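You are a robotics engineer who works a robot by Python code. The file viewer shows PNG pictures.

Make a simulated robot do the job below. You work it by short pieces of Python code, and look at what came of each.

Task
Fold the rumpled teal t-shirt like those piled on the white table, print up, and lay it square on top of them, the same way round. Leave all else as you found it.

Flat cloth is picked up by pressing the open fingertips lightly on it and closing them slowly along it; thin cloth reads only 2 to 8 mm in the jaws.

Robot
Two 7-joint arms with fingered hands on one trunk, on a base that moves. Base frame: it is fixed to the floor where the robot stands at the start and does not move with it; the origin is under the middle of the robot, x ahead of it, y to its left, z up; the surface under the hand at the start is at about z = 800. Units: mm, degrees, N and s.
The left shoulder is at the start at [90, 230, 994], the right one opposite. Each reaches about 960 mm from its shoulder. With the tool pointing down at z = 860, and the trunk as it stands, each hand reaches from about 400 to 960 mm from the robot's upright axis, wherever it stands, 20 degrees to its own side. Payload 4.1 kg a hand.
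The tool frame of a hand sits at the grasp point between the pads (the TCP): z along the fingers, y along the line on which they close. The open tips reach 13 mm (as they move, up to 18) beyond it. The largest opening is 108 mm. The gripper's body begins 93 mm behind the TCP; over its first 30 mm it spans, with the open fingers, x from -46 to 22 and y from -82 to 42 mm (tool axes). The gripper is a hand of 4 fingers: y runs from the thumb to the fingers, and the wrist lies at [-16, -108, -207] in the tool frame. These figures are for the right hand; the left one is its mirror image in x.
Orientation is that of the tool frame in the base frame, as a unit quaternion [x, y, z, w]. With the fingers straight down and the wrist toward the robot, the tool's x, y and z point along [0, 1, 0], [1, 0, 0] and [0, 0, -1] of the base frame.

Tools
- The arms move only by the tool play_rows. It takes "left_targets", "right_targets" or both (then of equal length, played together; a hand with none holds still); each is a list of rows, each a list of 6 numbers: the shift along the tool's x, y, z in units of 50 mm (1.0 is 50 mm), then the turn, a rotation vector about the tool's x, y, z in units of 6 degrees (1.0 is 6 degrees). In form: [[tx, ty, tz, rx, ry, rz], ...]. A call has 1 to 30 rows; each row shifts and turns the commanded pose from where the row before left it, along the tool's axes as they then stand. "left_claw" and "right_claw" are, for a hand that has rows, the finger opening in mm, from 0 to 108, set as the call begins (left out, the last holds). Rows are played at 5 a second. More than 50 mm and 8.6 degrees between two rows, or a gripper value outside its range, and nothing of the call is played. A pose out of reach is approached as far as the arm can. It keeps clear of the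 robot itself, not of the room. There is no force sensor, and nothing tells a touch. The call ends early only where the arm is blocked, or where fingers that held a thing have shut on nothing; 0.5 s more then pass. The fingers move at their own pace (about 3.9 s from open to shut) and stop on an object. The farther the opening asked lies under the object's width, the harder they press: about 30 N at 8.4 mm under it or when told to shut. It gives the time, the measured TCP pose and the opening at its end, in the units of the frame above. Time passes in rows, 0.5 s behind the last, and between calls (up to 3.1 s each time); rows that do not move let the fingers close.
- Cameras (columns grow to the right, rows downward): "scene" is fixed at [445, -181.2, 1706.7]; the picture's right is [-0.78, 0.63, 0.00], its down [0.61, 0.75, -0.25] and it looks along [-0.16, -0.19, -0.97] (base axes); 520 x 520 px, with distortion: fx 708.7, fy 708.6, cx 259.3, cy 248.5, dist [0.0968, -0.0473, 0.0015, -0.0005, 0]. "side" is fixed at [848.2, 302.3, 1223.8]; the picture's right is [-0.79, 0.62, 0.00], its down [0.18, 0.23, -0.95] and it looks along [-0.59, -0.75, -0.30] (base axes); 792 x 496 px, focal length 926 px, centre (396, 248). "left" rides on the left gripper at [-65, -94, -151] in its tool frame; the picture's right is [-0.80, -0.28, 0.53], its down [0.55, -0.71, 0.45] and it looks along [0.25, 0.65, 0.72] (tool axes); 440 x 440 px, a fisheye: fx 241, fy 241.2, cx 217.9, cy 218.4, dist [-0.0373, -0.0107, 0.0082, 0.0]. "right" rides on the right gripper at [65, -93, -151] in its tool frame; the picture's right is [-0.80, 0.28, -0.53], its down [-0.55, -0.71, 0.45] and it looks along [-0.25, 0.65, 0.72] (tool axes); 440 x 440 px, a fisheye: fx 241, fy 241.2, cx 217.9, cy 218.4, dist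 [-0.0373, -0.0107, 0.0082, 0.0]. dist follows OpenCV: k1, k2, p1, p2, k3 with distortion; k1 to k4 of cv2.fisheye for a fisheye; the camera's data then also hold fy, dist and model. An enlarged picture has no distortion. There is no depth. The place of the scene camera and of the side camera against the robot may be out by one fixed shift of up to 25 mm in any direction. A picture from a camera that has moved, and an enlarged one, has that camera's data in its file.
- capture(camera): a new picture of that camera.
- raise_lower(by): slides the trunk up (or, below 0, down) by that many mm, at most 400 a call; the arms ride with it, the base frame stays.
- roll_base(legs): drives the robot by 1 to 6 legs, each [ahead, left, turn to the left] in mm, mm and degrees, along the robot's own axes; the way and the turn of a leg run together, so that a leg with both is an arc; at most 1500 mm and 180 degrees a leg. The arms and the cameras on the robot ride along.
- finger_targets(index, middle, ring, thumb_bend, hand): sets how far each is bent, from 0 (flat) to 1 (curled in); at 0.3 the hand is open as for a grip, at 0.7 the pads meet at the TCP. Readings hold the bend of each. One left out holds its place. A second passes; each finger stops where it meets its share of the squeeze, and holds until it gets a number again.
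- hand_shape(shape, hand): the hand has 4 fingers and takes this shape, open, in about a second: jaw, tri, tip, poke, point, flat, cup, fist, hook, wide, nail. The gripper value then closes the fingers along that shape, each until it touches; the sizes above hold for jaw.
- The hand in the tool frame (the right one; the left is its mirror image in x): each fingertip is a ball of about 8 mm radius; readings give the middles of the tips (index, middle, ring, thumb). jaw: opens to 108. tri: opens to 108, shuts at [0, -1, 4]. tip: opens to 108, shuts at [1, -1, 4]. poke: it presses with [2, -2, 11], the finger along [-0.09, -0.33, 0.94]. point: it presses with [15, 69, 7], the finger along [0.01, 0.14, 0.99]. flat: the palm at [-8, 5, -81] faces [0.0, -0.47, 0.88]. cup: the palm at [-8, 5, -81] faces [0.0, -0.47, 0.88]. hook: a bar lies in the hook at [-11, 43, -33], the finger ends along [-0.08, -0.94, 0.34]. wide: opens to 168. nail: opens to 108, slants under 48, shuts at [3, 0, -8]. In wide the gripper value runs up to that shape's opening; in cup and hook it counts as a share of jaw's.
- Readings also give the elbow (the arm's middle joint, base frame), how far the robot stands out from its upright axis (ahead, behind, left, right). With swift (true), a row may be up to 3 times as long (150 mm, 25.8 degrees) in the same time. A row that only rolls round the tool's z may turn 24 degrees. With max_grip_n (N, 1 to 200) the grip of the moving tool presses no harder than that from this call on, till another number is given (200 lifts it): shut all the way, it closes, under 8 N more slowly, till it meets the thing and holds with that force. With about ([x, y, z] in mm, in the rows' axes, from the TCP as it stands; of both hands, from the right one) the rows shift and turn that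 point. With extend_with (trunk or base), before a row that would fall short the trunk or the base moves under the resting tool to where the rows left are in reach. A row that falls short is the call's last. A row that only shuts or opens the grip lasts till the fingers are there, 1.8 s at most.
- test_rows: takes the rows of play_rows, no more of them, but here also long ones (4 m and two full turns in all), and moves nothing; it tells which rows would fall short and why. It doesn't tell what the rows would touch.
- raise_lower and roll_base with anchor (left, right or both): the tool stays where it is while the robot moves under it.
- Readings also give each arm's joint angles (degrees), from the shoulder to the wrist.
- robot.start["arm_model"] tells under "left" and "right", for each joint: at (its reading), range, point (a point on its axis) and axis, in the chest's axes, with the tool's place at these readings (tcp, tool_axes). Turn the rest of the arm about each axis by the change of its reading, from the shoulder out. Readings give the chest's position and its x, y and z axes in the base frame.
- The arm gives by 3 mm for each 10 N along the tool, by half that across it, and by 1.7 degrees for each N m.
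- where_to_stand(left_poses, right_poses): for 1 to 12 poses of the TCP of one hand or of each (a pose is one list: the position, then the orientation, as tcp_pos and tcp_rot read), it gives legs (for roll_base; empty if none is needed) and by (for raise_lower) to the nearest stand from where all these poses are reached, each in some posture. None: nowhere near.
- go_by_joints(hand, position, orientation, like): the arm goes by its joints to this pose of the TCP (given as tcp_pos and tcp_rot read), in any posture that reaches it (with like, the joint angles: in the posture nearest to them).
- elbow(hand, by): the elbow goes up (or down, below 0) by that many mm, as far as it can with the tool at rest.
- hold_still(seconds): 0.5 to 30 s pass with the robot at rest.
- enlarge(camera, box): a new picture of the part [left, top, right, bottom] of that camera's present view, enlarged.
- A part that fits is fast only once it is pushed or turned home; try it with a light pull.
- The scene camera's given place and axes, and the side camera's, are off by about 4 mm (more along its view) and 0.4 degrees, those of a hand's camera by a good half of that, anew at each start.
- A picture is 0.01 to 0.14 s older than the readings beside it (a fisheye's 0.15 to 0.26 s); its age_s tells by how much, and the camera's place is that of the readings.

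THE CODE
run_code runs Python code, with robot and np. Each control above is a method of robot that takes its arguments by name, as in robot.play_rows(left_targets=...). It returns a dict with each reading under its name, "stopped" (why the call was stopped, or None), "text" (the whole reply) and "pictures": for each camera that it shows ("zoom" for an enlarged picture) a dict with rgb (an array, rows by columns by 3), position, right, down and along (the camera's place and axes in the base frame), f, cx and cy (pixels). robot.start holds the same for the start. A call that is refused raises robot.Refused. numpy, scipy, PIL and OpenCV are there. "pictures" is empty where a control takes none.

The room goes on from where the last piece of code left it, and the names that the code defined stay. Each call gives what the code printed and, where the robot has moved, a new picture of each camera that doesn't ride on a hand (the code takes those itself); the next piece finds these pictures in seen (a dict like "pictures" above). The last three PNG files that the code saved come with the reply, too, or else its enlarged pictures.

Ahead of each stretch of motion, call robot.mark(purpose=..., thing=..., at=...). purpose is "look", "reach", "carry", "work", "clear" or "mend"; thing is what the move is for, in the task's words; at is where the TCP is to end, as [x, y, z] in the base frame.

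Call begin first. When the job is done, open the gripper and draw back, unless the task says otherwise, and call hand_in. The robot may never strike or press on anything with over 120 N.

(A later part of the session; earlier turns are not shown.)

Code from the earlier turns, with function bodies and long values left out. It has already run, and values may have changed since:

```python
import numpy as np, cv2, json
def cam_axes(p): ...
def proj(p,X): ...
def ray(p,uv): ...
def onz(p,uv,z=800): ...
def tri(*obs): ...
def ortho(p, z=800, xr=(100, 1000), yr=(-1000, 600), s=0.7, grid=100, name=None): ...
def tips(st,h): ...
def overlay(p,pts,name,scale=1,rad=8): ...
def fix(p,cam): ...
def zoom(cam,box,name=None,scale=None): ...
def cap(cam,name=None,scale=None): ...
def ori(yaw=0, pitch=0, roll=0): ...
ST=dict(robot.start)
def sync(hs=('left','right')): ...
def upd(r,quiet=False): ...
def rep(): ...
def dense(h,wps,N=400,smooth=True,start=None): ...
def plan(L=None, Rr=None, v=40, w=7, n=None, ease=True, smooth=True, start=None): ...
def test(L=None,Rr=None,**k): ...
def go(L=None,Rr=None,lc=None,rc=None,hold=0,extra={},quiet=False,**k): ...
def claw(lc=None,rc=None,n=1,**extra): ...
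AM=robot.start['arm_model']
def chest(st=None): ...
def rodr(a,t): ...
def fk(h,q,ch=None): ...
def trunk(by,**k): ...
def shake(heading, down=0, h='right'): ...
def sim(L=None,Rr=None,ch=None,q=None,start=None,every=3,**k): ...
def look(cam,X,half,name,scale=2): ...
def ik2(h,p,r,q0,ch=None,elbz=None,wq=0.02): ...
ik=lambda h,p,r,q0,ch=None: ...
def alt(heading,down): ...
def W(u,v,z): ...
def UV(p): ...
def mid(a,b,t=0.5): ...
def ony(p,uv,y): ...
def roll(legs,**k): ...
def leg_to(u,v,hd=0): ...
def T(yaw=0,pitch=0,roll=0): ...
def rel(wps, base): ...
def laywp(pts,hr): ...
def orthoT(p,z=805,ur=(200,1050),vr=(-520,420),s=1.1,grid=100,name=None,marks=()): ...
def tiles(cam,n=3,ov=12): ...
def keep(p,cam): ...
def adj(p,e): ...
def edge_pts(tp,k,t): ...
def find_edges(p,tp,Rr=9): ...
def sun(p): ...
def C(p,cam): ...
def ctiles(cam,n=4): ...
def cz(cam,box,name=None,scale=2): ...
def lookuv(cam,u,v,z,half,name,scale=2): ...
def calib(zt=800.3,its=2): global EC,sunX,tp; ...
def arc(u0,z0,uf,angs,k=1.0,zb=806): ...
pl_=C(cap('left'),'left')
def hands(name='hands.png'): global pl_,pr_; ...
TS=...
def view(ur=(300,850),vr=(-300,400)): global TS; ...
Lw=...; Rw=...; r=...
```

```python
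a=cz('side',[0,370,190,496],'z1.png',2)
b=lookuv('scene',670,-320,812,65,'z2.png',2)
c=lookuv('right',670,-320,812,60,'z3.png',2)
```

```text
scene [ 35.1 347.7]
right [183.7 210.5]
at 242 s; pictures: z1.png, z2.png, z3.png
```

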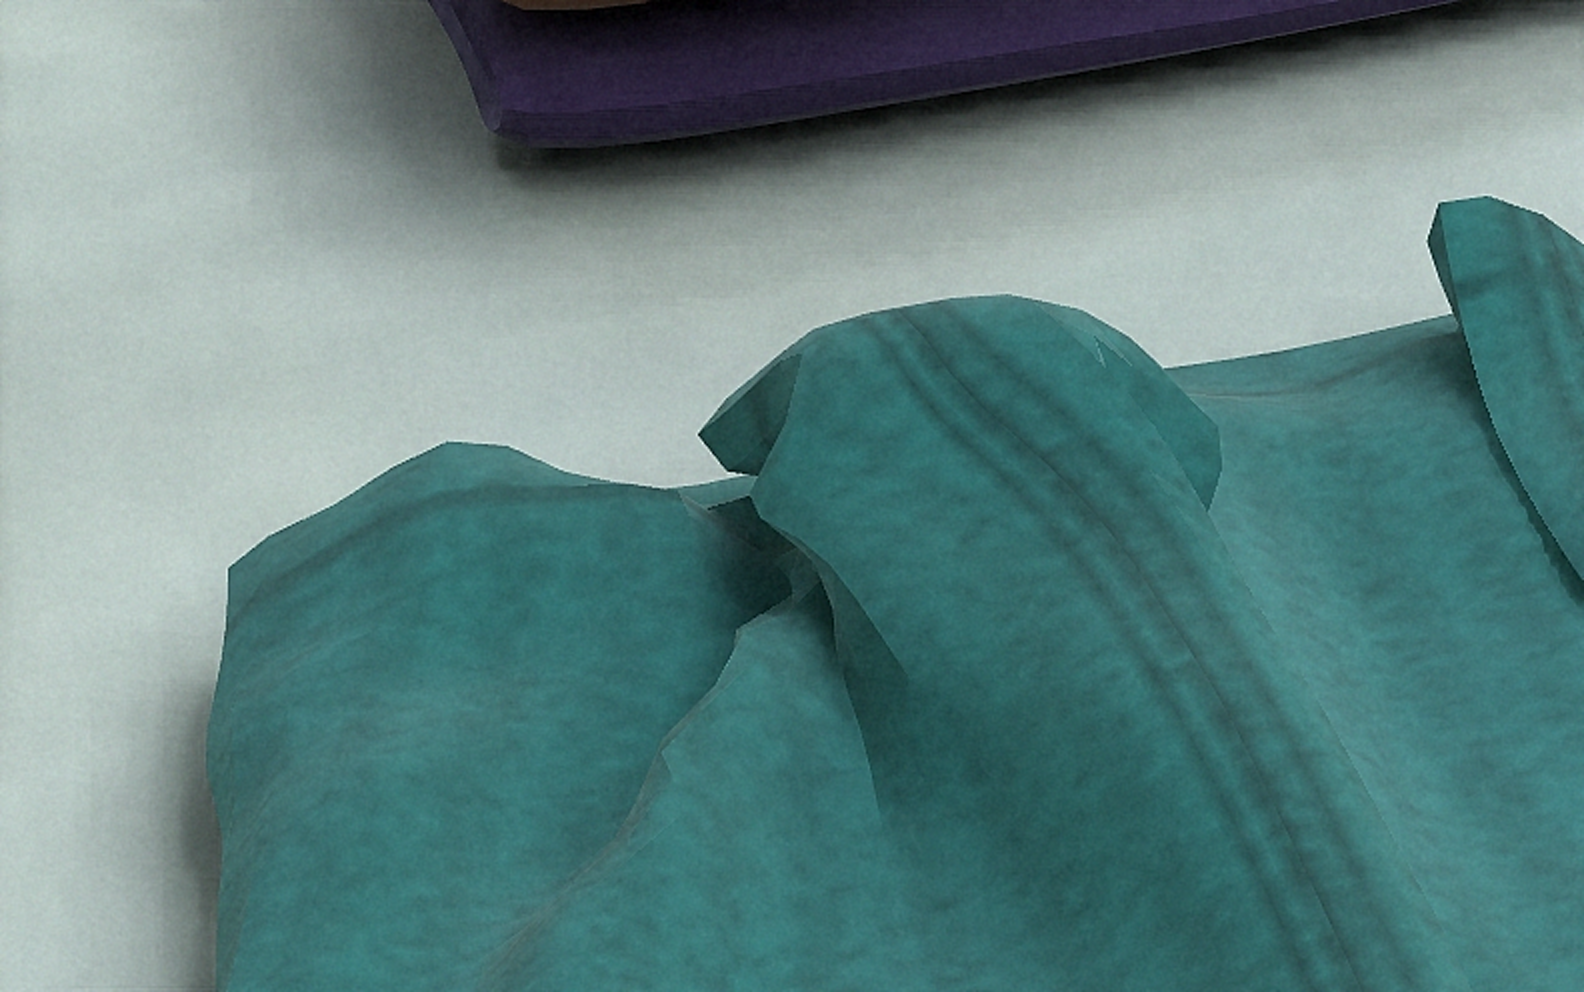

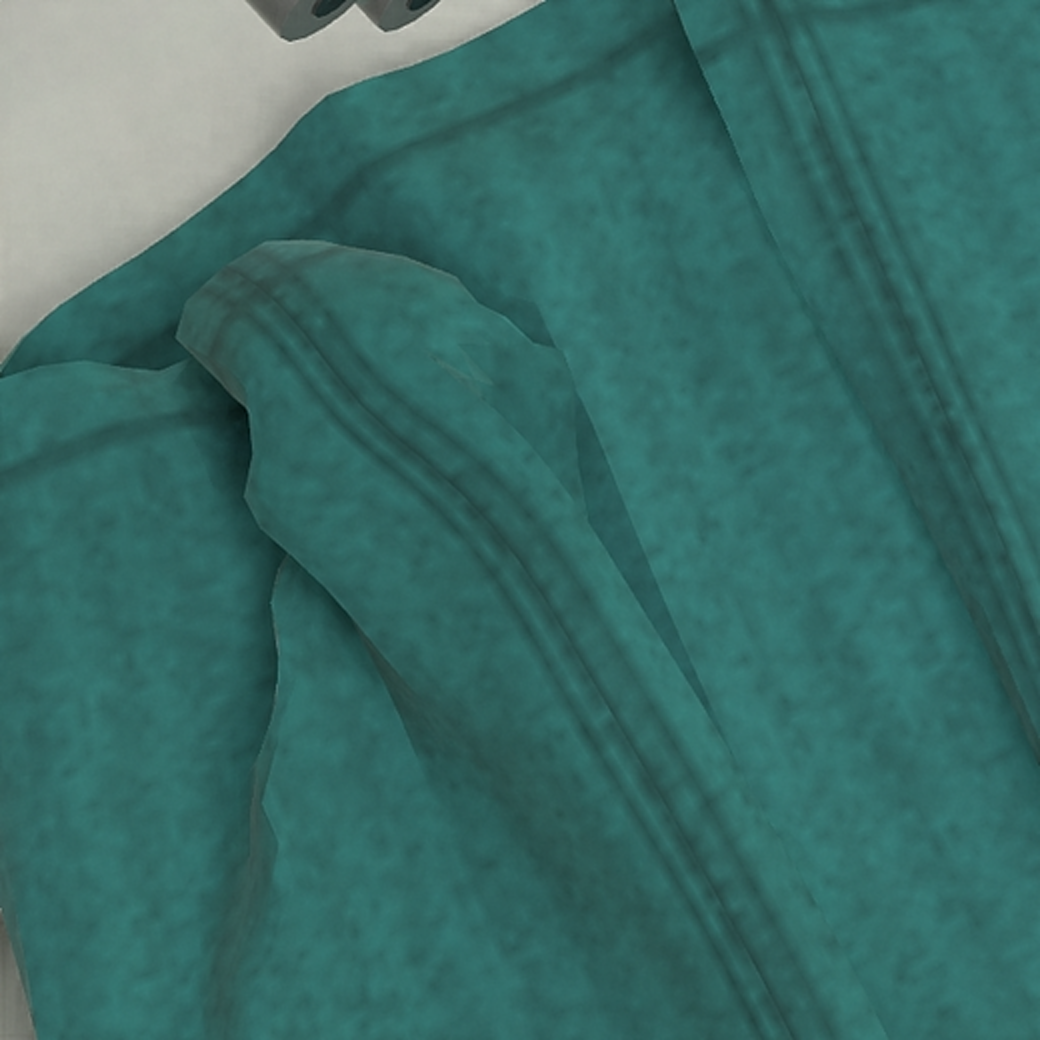

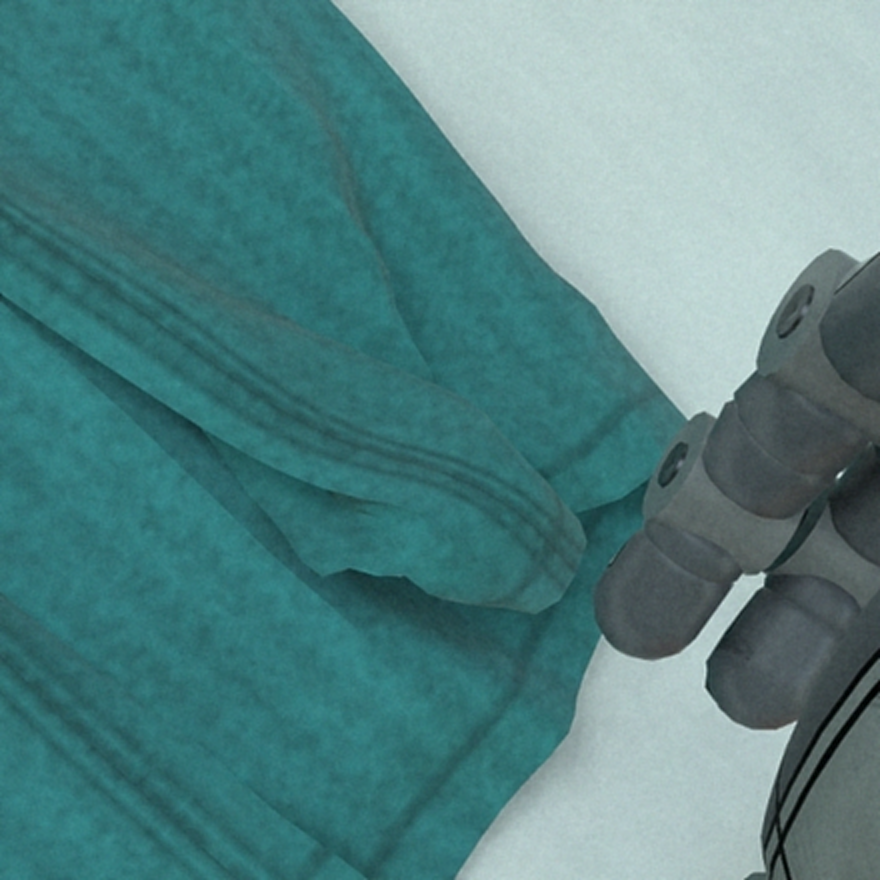

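```python
for k,p in dict(a=a,b=b,c=c).items(): print(k,p['rgb'].shape)
def t3(*o):
    r=tri(*o); 
    return r
# tip of lump (hem edge at seam)
print('tip',t3((a,(700/2,433/2)),(b,(178/2,333/2)),(c,(585/2,540/2))))
print('seam top',t3((a,(905/2,310/2)),(b,(245/2,285/2)),(c,(548/2,548/2))))
print('pleat near',t3((a,(1220/2,440/2)),(b,(565/2,350/2)),(c,(345/2,570/2))))
print('hem wave',t3((b,(328/2,95/2)),(c,(573/2,730/2))))
for z in (805,812,820): print(z,UV(onz(a,(230/2,570/2),z)),UV(onz(a,(207/2,760/2),z)),UV(onz(c,(595/2,303/2),z)),UV(onz(c,(686/2,415/2),z)))
```

```text
a (992, 1584, 3)
b (1040, 1040, 3)
c (880, 880, 3)
tip (array([ 607.2, -423.8,  867.1]), [37.36539886537709, 40.76849463235431, 51.13589513135501])
seam top (array([ 598.4, -421.4,  873.6]), [35.251384610638034, 40.00974431618382, 50.31913349135055])
pleat near (array([ 585.2, -407.3,  869.2]), [36.65469053597569, 38.0628269821444, 47.58919585579723])
hem wave (array([ 543. , -414.3,  933.9]), [35.38268591799585, 35.38268591799603])
805 [ 717.7 -459.4  805. ] [ 722.5 -433.   805. ] [ 706.3 -251.   805. ] [ 703.1 -266.8  805. ]
812 [ 718.9 -444.4  812. ] [ 723.6 -418.4  812. ] [ 700.3 -252.6  812. ] [ 697.2 -268.1  812. ]
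820 [ 720.3 -427.2  820. ] [ 724.9 -401.8  820. ] [ 693.5 -254.5  820. ] [ 690.5 -269.5  820. ]
at 242 s; pictures: none, as the robot has not moved
```

```python
def t3(*o):
    X,e=tri(*o); return UV(X).round(1),np.round(e,1)
print('tip',t3((a,(700,433)),(b,(178,333)),(c,(585,540))))
print('seam top',t3((a,(905,310)),(b,(245,285)),(c,(548,548))))
print('pleat near',t3((a,(1220,440)),(b,(565,350)),(c,(345,570))))
print('hem wave',t3((b,(328,95)),(c,(573,730))))
for z in (805,812,820): print(z,UV(onz(a,(230,570),z)),UV(onz(a,(207,760),z)),UV(onz(c,(595,303),z)),UV(onz(c,(686,415),z)))
print(t3((a,(207,760)),(c,(595,303))))
print(t3((a,(230,570)),(c,(700,432))))
a2=cz('side',[130,350,330,496],'z1.png',2)
b2=lookuv('scene',530,-340,812,55,'z2.png',2)
c2=lookuv('right',530,-340,812,55,'z3.png',2)
```

```text
tip (array([ 666.2, -350.5,  821.2]), array([0.8, 4.2, 3.7]))
seam top (array([ 647. , -344.8,  836.2]), array([4.1, 3.9, 2.6]))
pleat near (array([ 616. , -316.8,  825.1]), array([2. , 4.1, 5.8]))
hem wave (array([ 631.2, -373.4,  816.3]), array([2.9, 2.9]))
805 [ 716.1 -375.9  805. ] [ 724.9 -332.2  805. ] [ 734.3 -323.1  805. ] [ 727.4 -357.4  805. ]
812 [ 717.3 -362.3  812. ] [ 726.  -319.2  812. ] [ 727.7 -322.9  812. ] [ 721.  -356.4  812. ]
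820 [ 718.8 -346.7  820. ] [ 727.3 -304.5  820. ] [ 720.1 -322.8  820. ] [ 713.6 -355.3  820. ]
(array([ 726.6, -322.4,  811.4]), array([1.3, 1.3]))
(array([ 717.9, -361. ,  813.2]), array([0.7, 0.7]))
scene [128.6 279.5]
right [134.6 294.4]
at 242 s; pictures: z1.png, z2.png, z3.png
```

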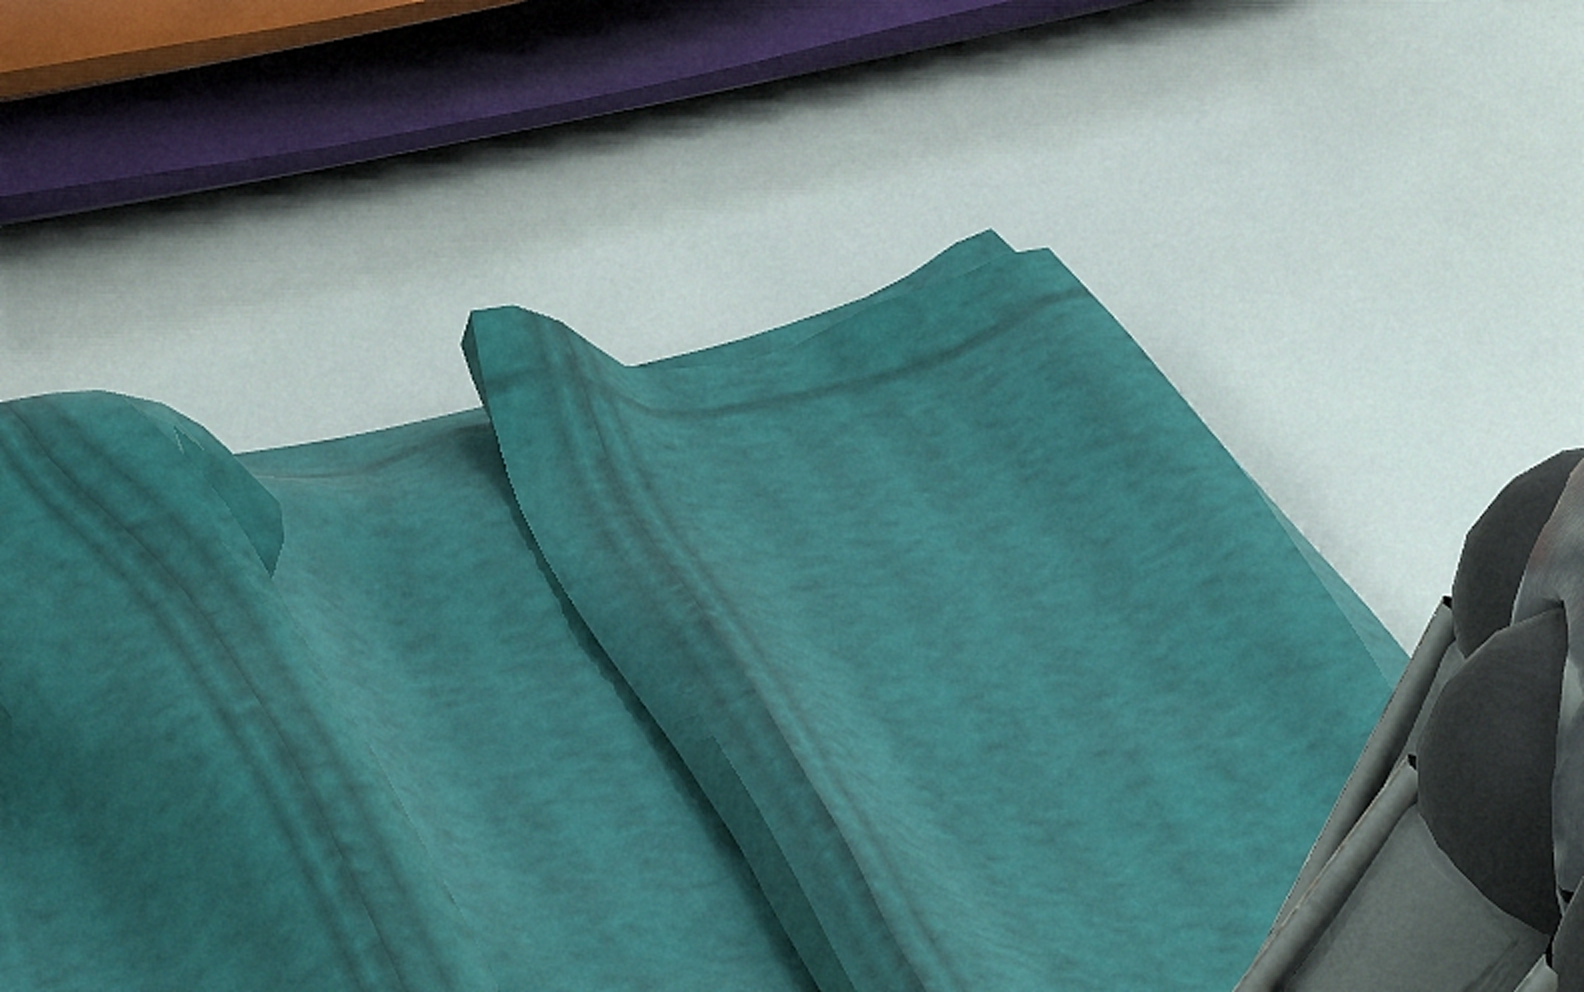

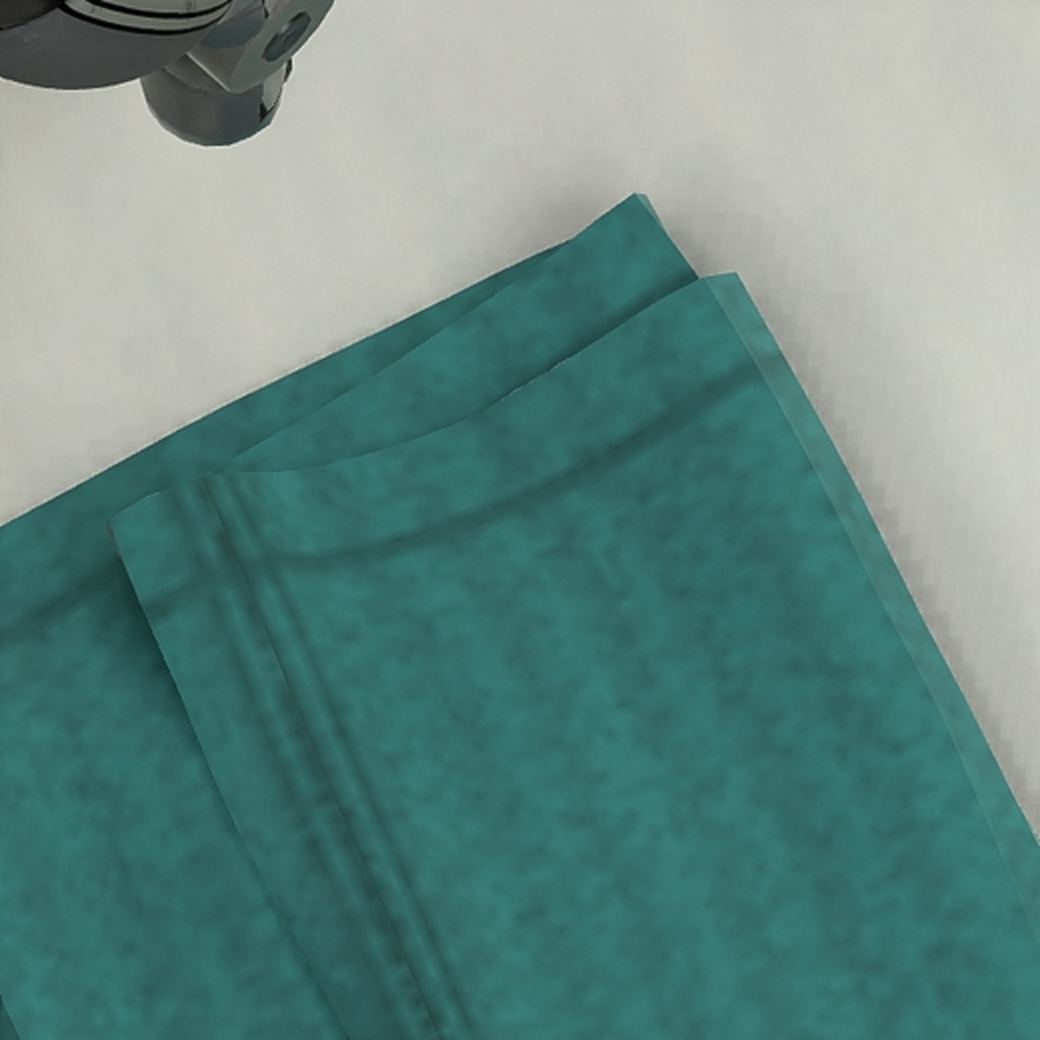

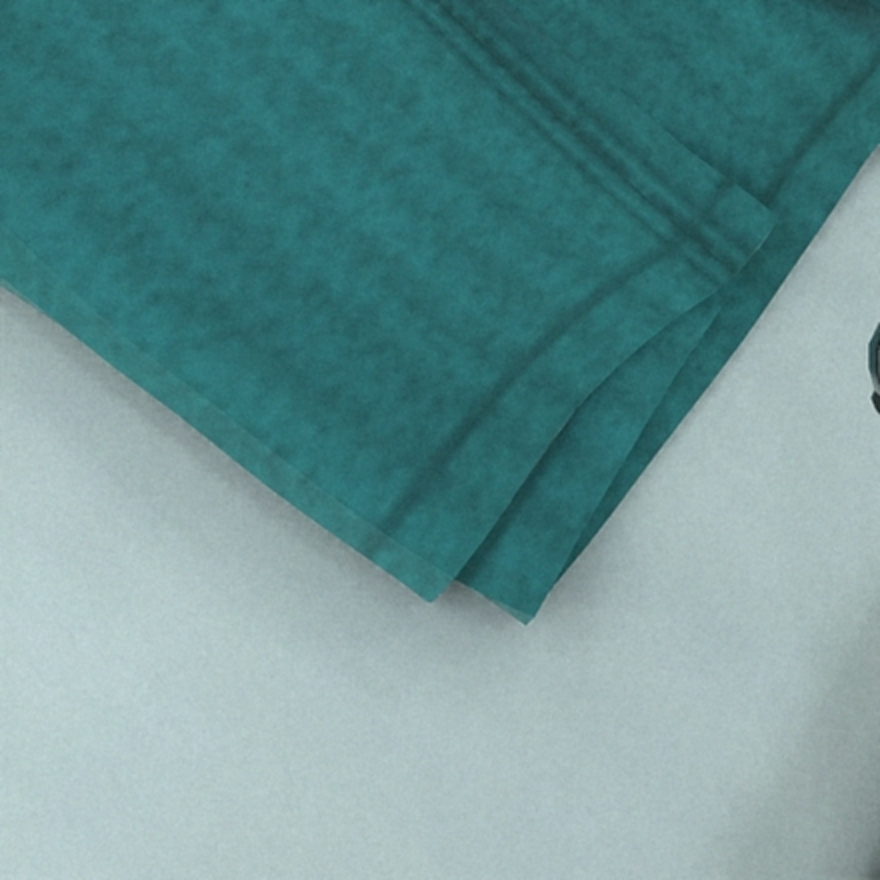

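```python
sp=cz('side',[0,225,320,405],'z1.png',2)
rp=lookuv('right',530,-630,836,85,'z2.png',2)
ps=C(cap('side'),'side')
for uv in [(445,350),(520,335),(600,318),(700,298),(535,345),(648,318)]:
    print(uv,UV(onz(ps,uv,0)).round())
for uv in [(525,108),(680,97),(790,170)]:
    print('tbl',uv,UV(onz(ps,uv,750)).round())
print({k:v for k,v in ST.items() if 'stand' in k or 'out' in k})
orthoT([rp],z=836,ur=(340,730),vr=(-880,-400),s=2,grid=50,name='o2.png');
```

```text
right [299.4 393.2]
(445, 350) [ -729. -1940.     0.]
(520, 335) [-1026. -1927.     0.]
(600, 318) [-1377. -1919.     0.]
(700, 298) [-1856. -1898.     0.]
(535, 345) [-1018. -1832.     0.]
(648, 318) [-1530. -1836.     0.]
tbl (525, 108) [-1144. -2115.   750.]
tbl (680, 97) [-1828. -2071.   750.]
tbl (790, 170) [-1119. -1010.   750.]
{'stands out': [950.0, 290.0, 410.0, 540.0], "left joints allow a turn about the tool's z of": [40.0, 0.0], "right joints allow a turn about the tool's z of": [100.0, -50.0]}
at 242 s; pictures: z1.png, z2.png, o2.png
```

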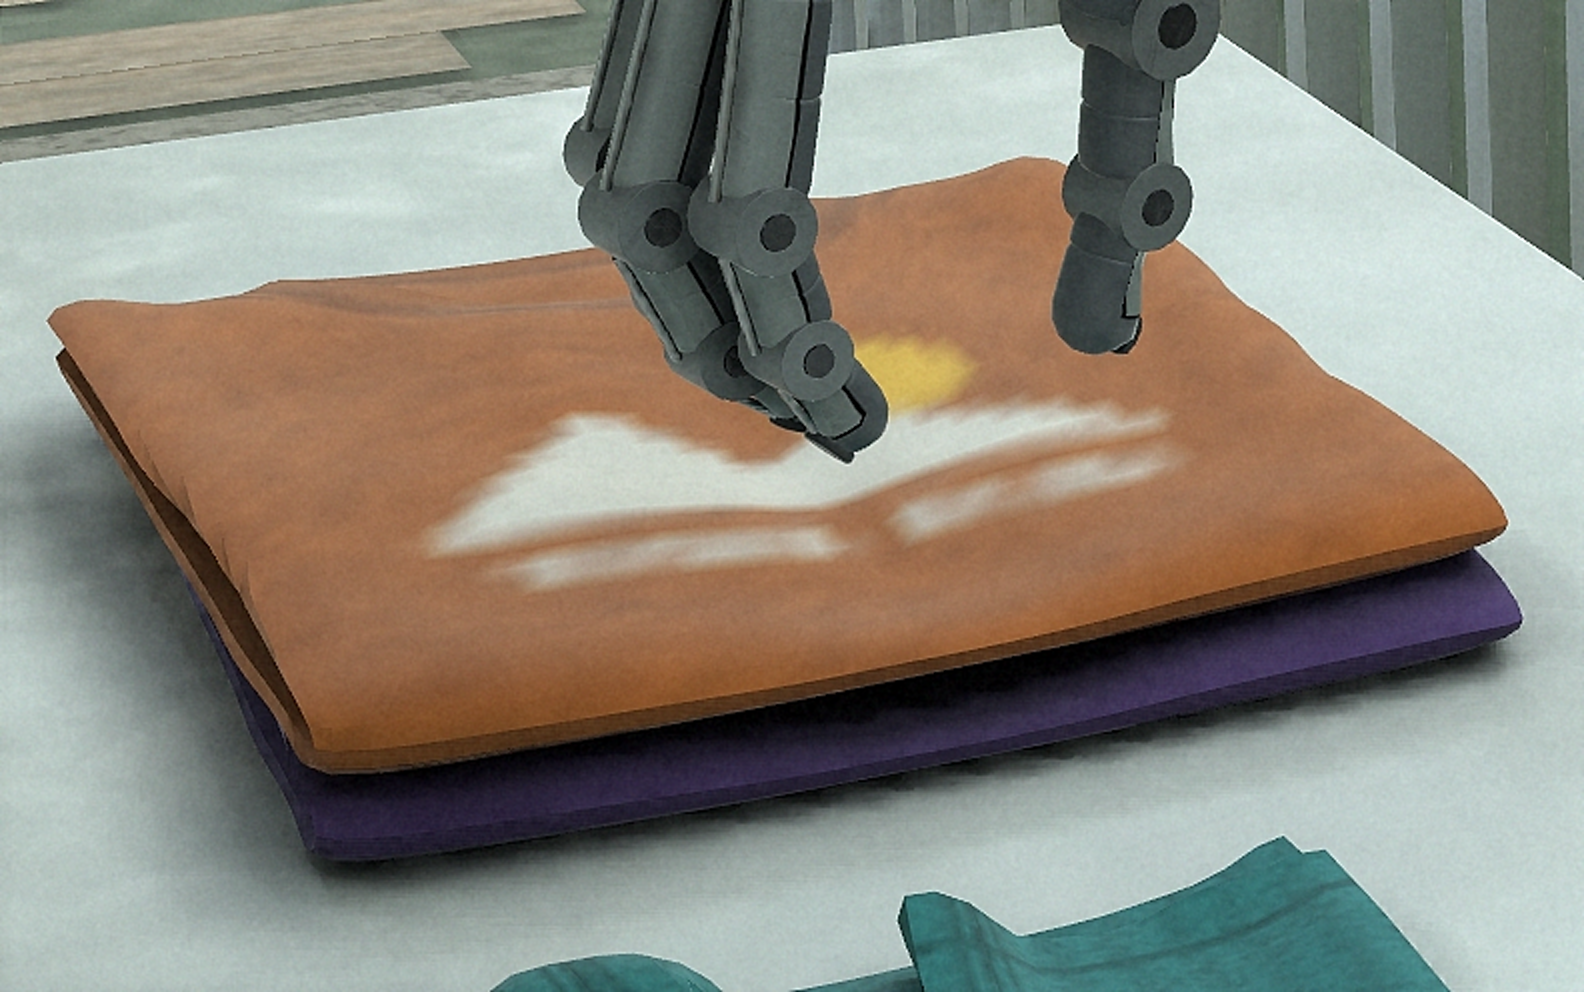

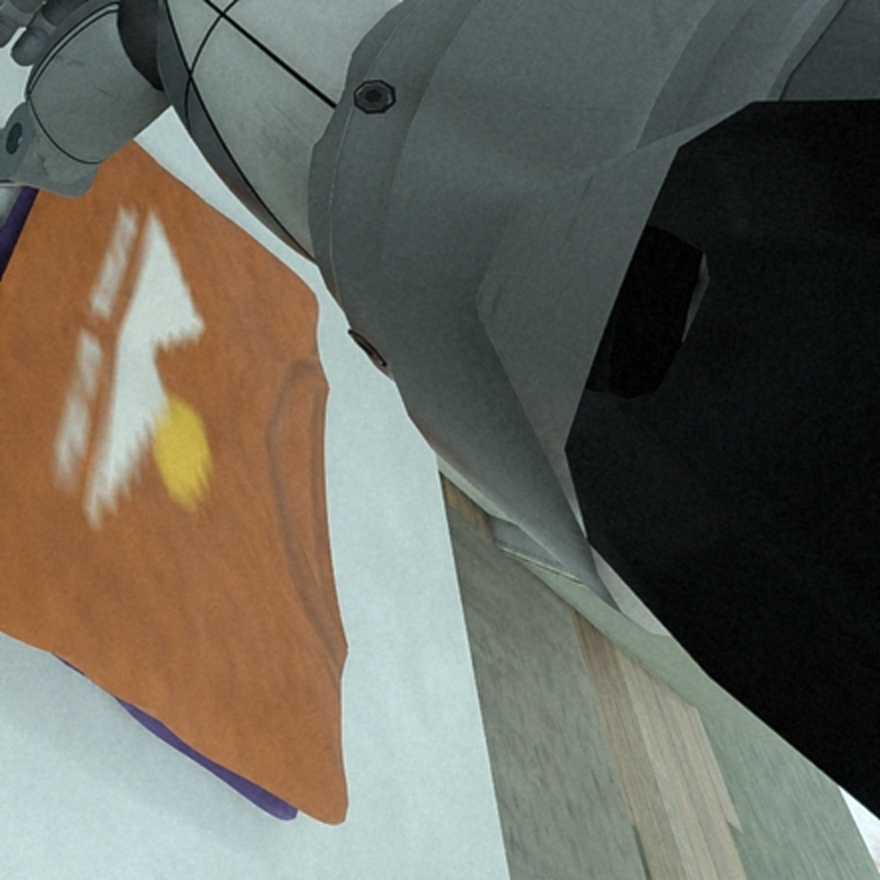

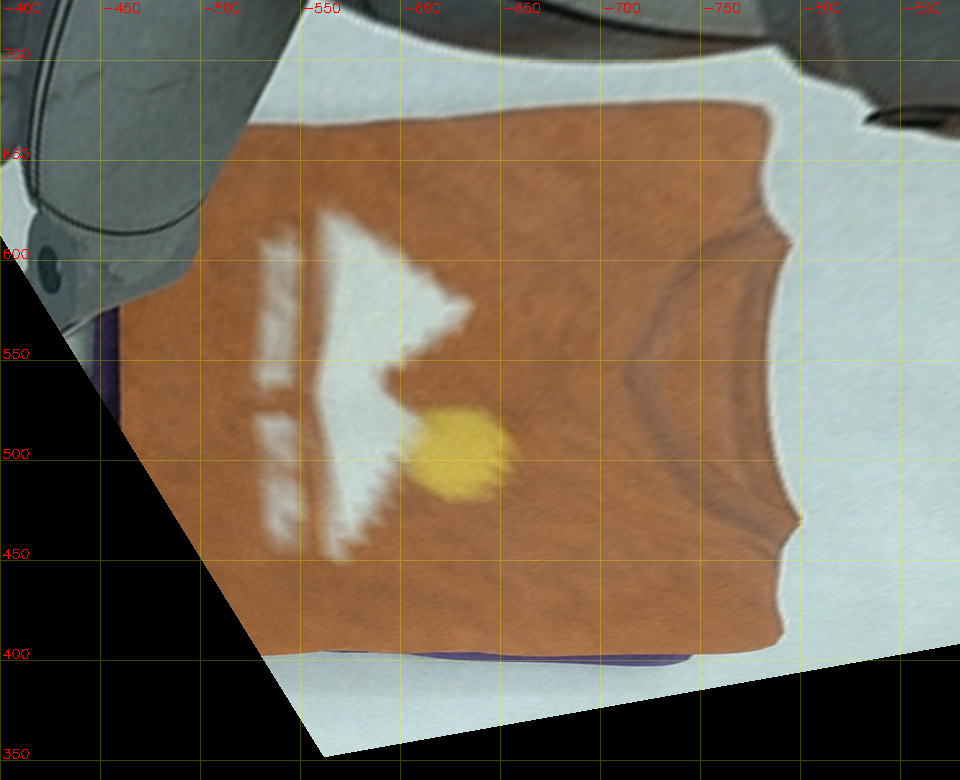

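```python
for n,p1,p2 in [('far sh',(58,308),(315,297)),('near sh',(1040,158),(343,822)),('far neck',(275,281),(327,387)),('peak',(578,415),(203,328)),('baseL',(428,552),(152,212)),('baseR',(1170,415),(92,528)),('sun',(905,372),(182,450))]:
    print(n,t3((sp,p1),(rp,p2)))
sc=lookuv('scene',420,-500,830,60,'z1.png',2)
for z in (825,830,835): print(z,UV(onz(sp,(310,765),z)).round(),UV(onz(sp,(1505,525),z)).round())
for z in (805,810): print(z,UV(onz(sp,(312,845),z)).round(),UV(onz(sp,(1520,622),z)).round())
```

```text
far sh (array([ 674.8, -781.9,  835.9]), array([0.4, 0.4]))
near sh (array([ 408. , -783. ,  838.1]), array([0.5, 0.5]))
far neck (array([ 615.4, -817.9,  823. ]), array([0.6, 0.6]))
peak (array([ 575. , -632.6,  837.8]), array([0.3, 0.3]))
baseL (array([ 624.7, -562.2,  836.1]), array([0., 0.]))
baseR (array([ 447. , -568.5,  836.5]), array([1.2, 1.2]))
sun (array([ 499.5, -618.4,  842.2]), array([2.9, 2.9]))
scene [144.9 134.6]
825 [ 666. -481.  825.] [ 392. -487.  825.]
830 [ 668. -470.  830.] [ 397. -476.  830.]
835 [ 669. -458.  835.] [ 402. -464.  835.]
805 [ 667. -486.  805.] [ 394. -475.  805.]
810 [ 668. -474.  810.] [ 399. -464.  810.]
at 242 s; pictures: z1.png
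```

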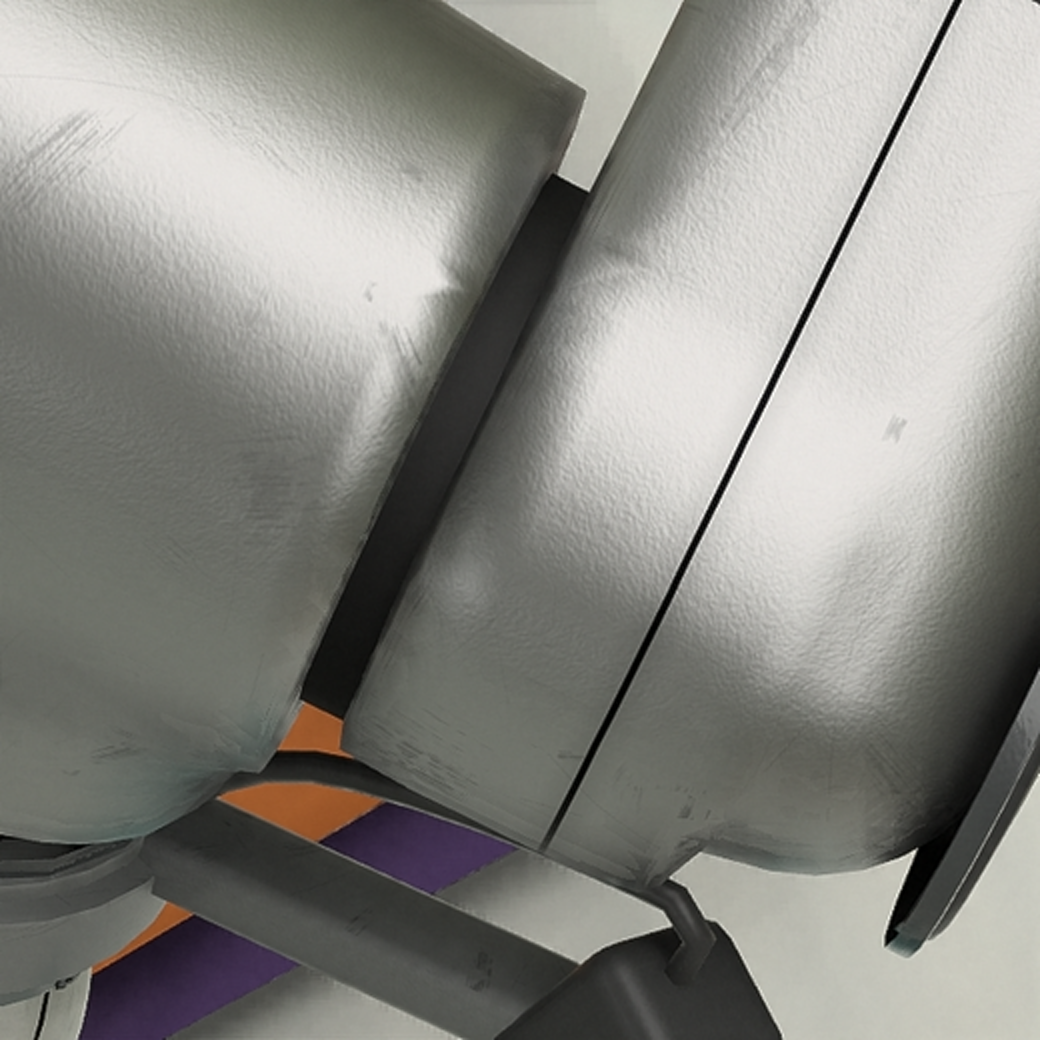

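```python
print(AM['left']['range'],AM['right']['range'])
def t2(L,R,base,**k):
    import io,contextlib
    with contextlib.redirect_stdout(io.StringIO()):
        try:
            r=test(rel(L,base) if L else None,rel(R,base) if R else None,**k); t=r['text']
        except Exception as e: t='EXC '+str(e)
    return t.split('\nleft fingertips')[0].split('\nright fingertips')[0][:260]
for base in [(-130,-340,0),(-130,-300,0),(-110,-360,0),(-130,-230,-15),(-150,-400,0)]:
    L=[(W(715,-335,900),T(-35,5)),(W(714,-343,813),T(-35,3)),(W(690,-400,1000),T(-35,5)),(W(680,-430,1060),T(-35,5)),(W(714,-400,850),T(-35,5))]
    R=[(W(494,-345,900),T(35,3)),(W(494,-343,813),T(35,3)),(W(465,-400,1000),T(35,3)),(W(455,-430,1060),T(35,3)),(W(490,-400,850),T(35,3))]
    print(base,t2(L,R,base))
```

```text
[[-66.0, 170.0], [-23.0, 147.0], [-147.0, 147.0], [2.0, 144.0], [-164.0, 164.0], [-115.0, 115.0], [-172.0, 172.0]] [[-66.0, 170.0], [-23.0, 147.0], [-147.0, 147.0], [2.0, 144.0], [-164.0, 164.0], [-115.0, 115.0], [-172.0, 172.0]]
(-130, -340, 0) every row is in reach
(-130, -300, 0) every row is in reach
(-110, -360, 0) every row is in reach
(-130, -230, -15) every row is in reach
(-150, -400, 0) every row is in reach
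at 242 s; pictures: scene, side
```

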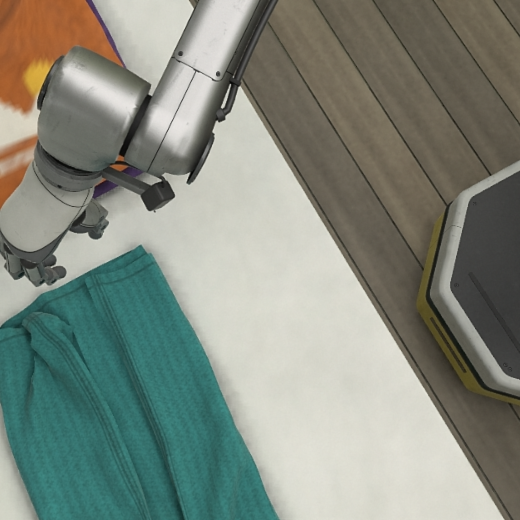

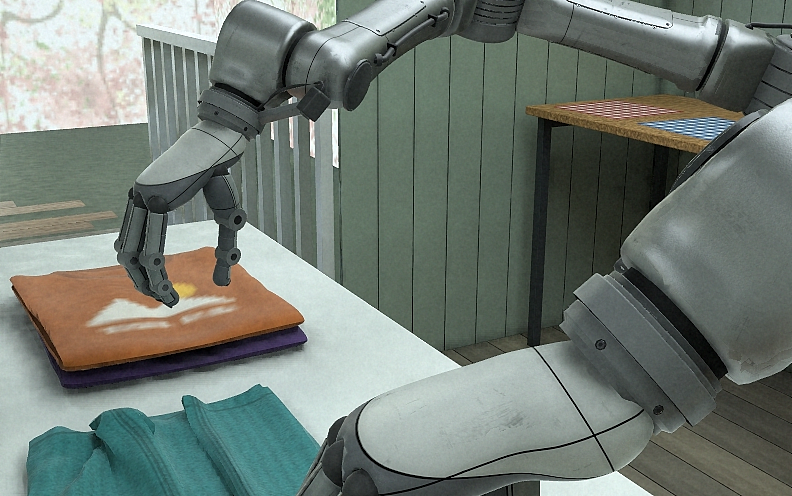

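```python
robot.mark(purpose='reach',thing='teal t-shirt: hem end',at=[float(x) for x in W(560,-365,935)])
r=roll([leg_to(-130,-350,0)],anchor='right')
print(r.get('stopped')); sync()
print(UV(np.array(ST['left_tcp_pos'])),UV(np.array(ST['right_tcp_pos'])), UV(np.r_[ST['robot x, y, heading'][:2],0]))
view(ur=(450,850),vr=(-450,350))
```

```text
t 249.1 base [-182.1, -327.2, -8.9] chest z 1062.3
  left [726.3, -254.8, 952.4] err [  68.2 -315.4    2.4] 0.3 open 42.3 q [111.6, 43.0, -146.8, 61.2, 15.9, 16.4, 128.6] elb [292.0, -56.0, 1236.0]
  right [493.9, -449.2, 937.1] err [-0.5  0.6  2.1] 0.1 open 43.2 q [109.7, 44.1, -102.3, 106.3, 72.3, -56.4, 84.6] elb [187.0, -729.0, 1242.0]
None
[ 757.7 -135.4  952.4] [ 559.4 -364.5  937.1] [-127.4 -352.1    0. ]
at 249 s; pictures: scene, side, o1.png, hands.png, o2.png
```

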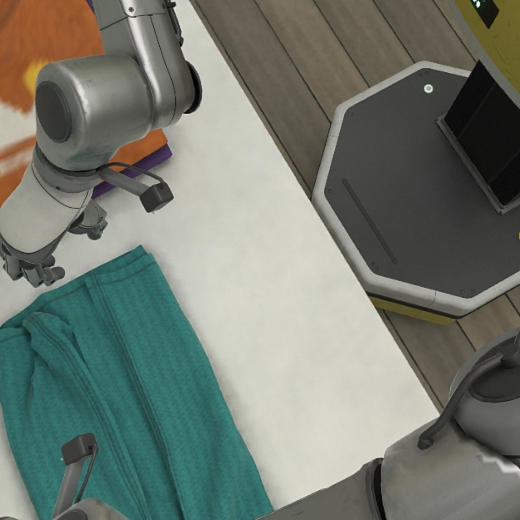

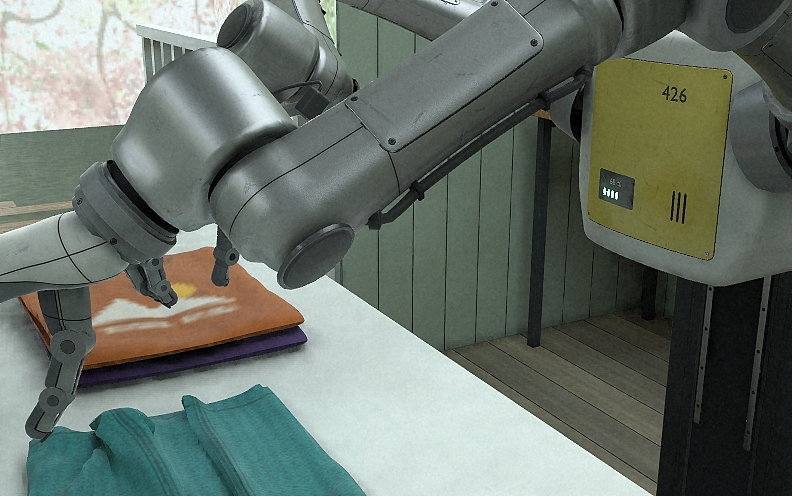

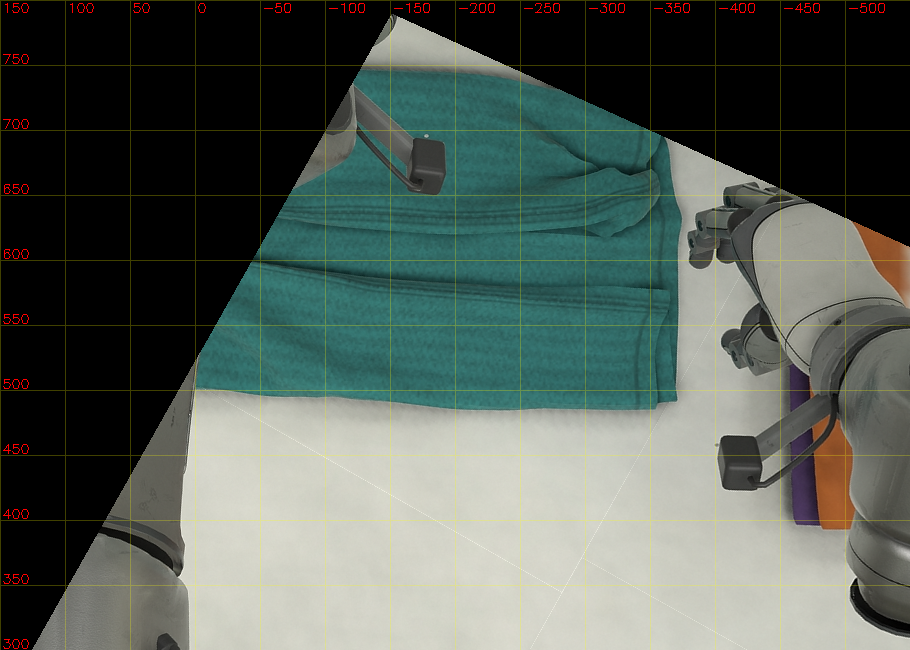

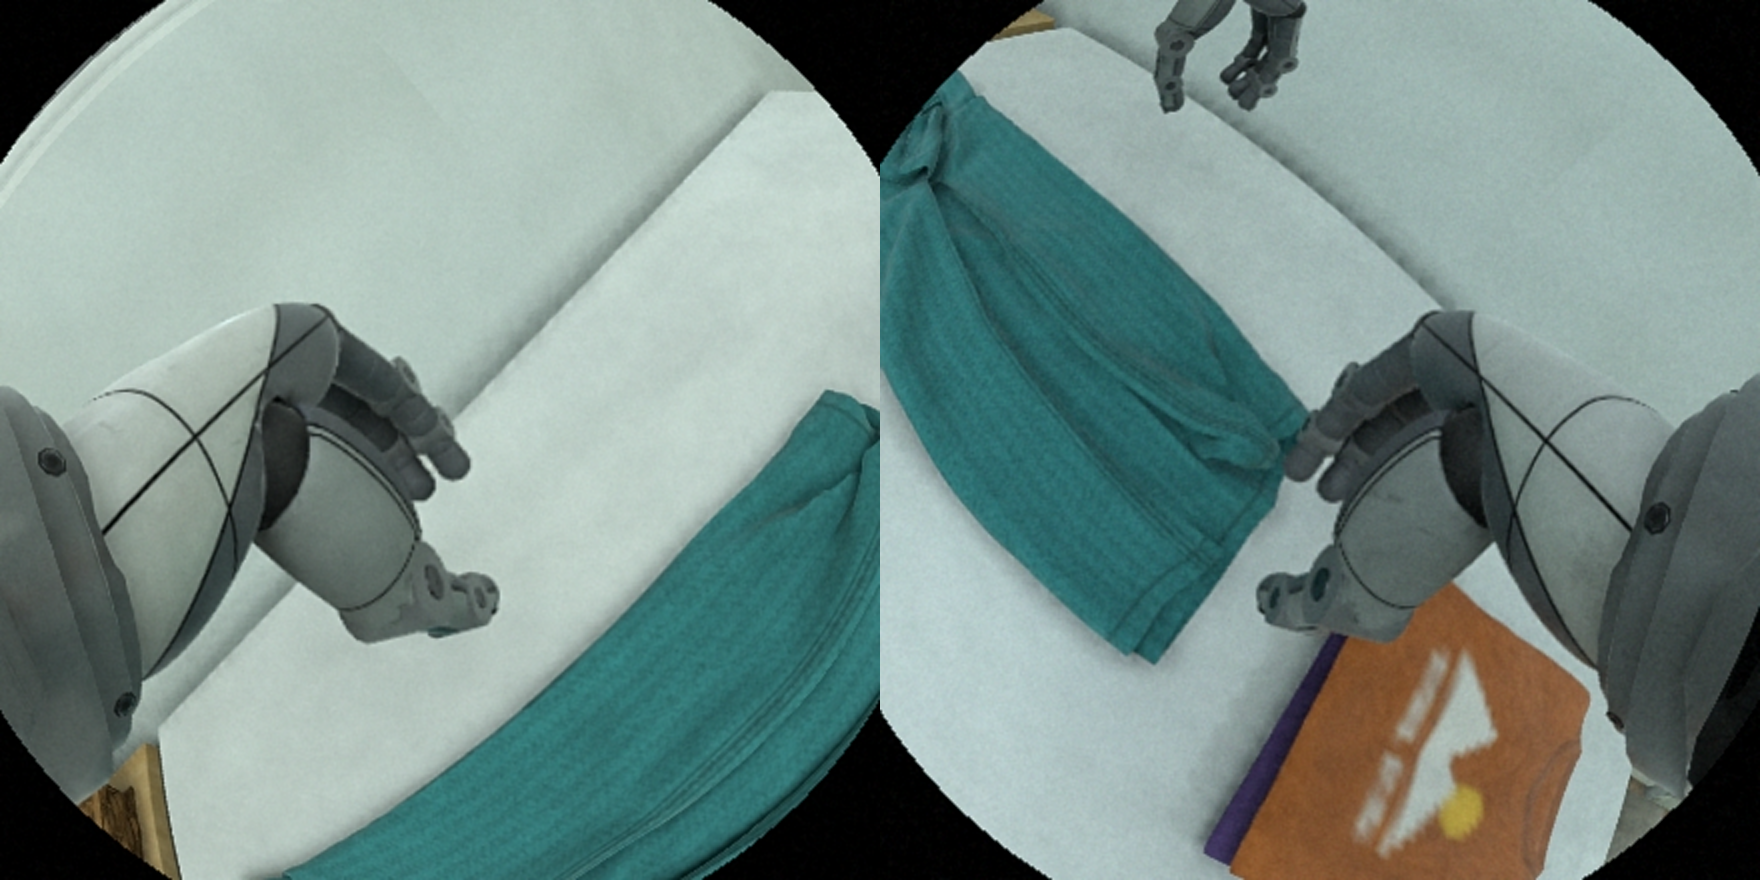

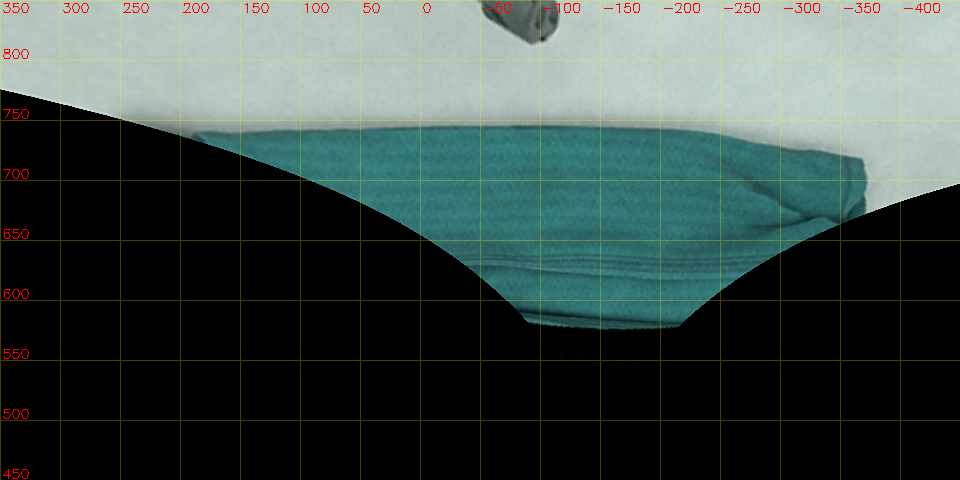

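```python
g=W(652,-340,829.5)
Rw=[(W(635,-345,885),T(3,0)),(W(652,-340,850),T(0,0)),(g,T(0,0))]
r=test(None,Rw,v=32)
if 'every row' in r['text']:
    robot.mark(purpose='mend',thing='teal t-shirt: flatten pleated flap corner',at=[float(x) for x in g])
    go(None,Rw,v=32)
    print(np.array([UV(t) for t in tips(ST,'right')]).round(1))
    lookuv('right',650,-335,825,55,'z1.png',1.3)
    cz('side',[0,370,190,496],'z2.png',1.3);
```

```text
7 rows: every row is in reach
right fingertips at the last pose, as now bent (base frame): [[620.0, -436.0, 826.0], [617.0, -455.0, 826.0], [615.0, -473.0, 829.0], [560.0, -438.0, 827.0]]
t 251.5 base [-182.1, -327.1, -8.9] chest z 1062.4
  left [726.1, -254.3, 952.8] err [-0.2  0.5  0.4] 0.0 open 42.3 q [111.6, 43.1, -146.8, 61.3, 15.9, 16.3, 128.6] elb [292.0, -56.0, 1236.0]
  right [590.0, -440.6, 829.7] err [ 0.7 -0.7  0.2] 0.3 open 43.2 q [99.3, 29.2, -106.4, 83.3, 64.1, -53.1, 91.3] elb [239.0, -663.0, 1152.0]
[[ 680.8 -331.6  825.3]
 [ 681.6 -350.3  826.1]
 [ 682.9 -368.2  828.5]
 [ 622.6 -342.6  826.6]]
right [205.1 266.9]
at 252 s; pictures: scene, side, z1.png, z2.png
```

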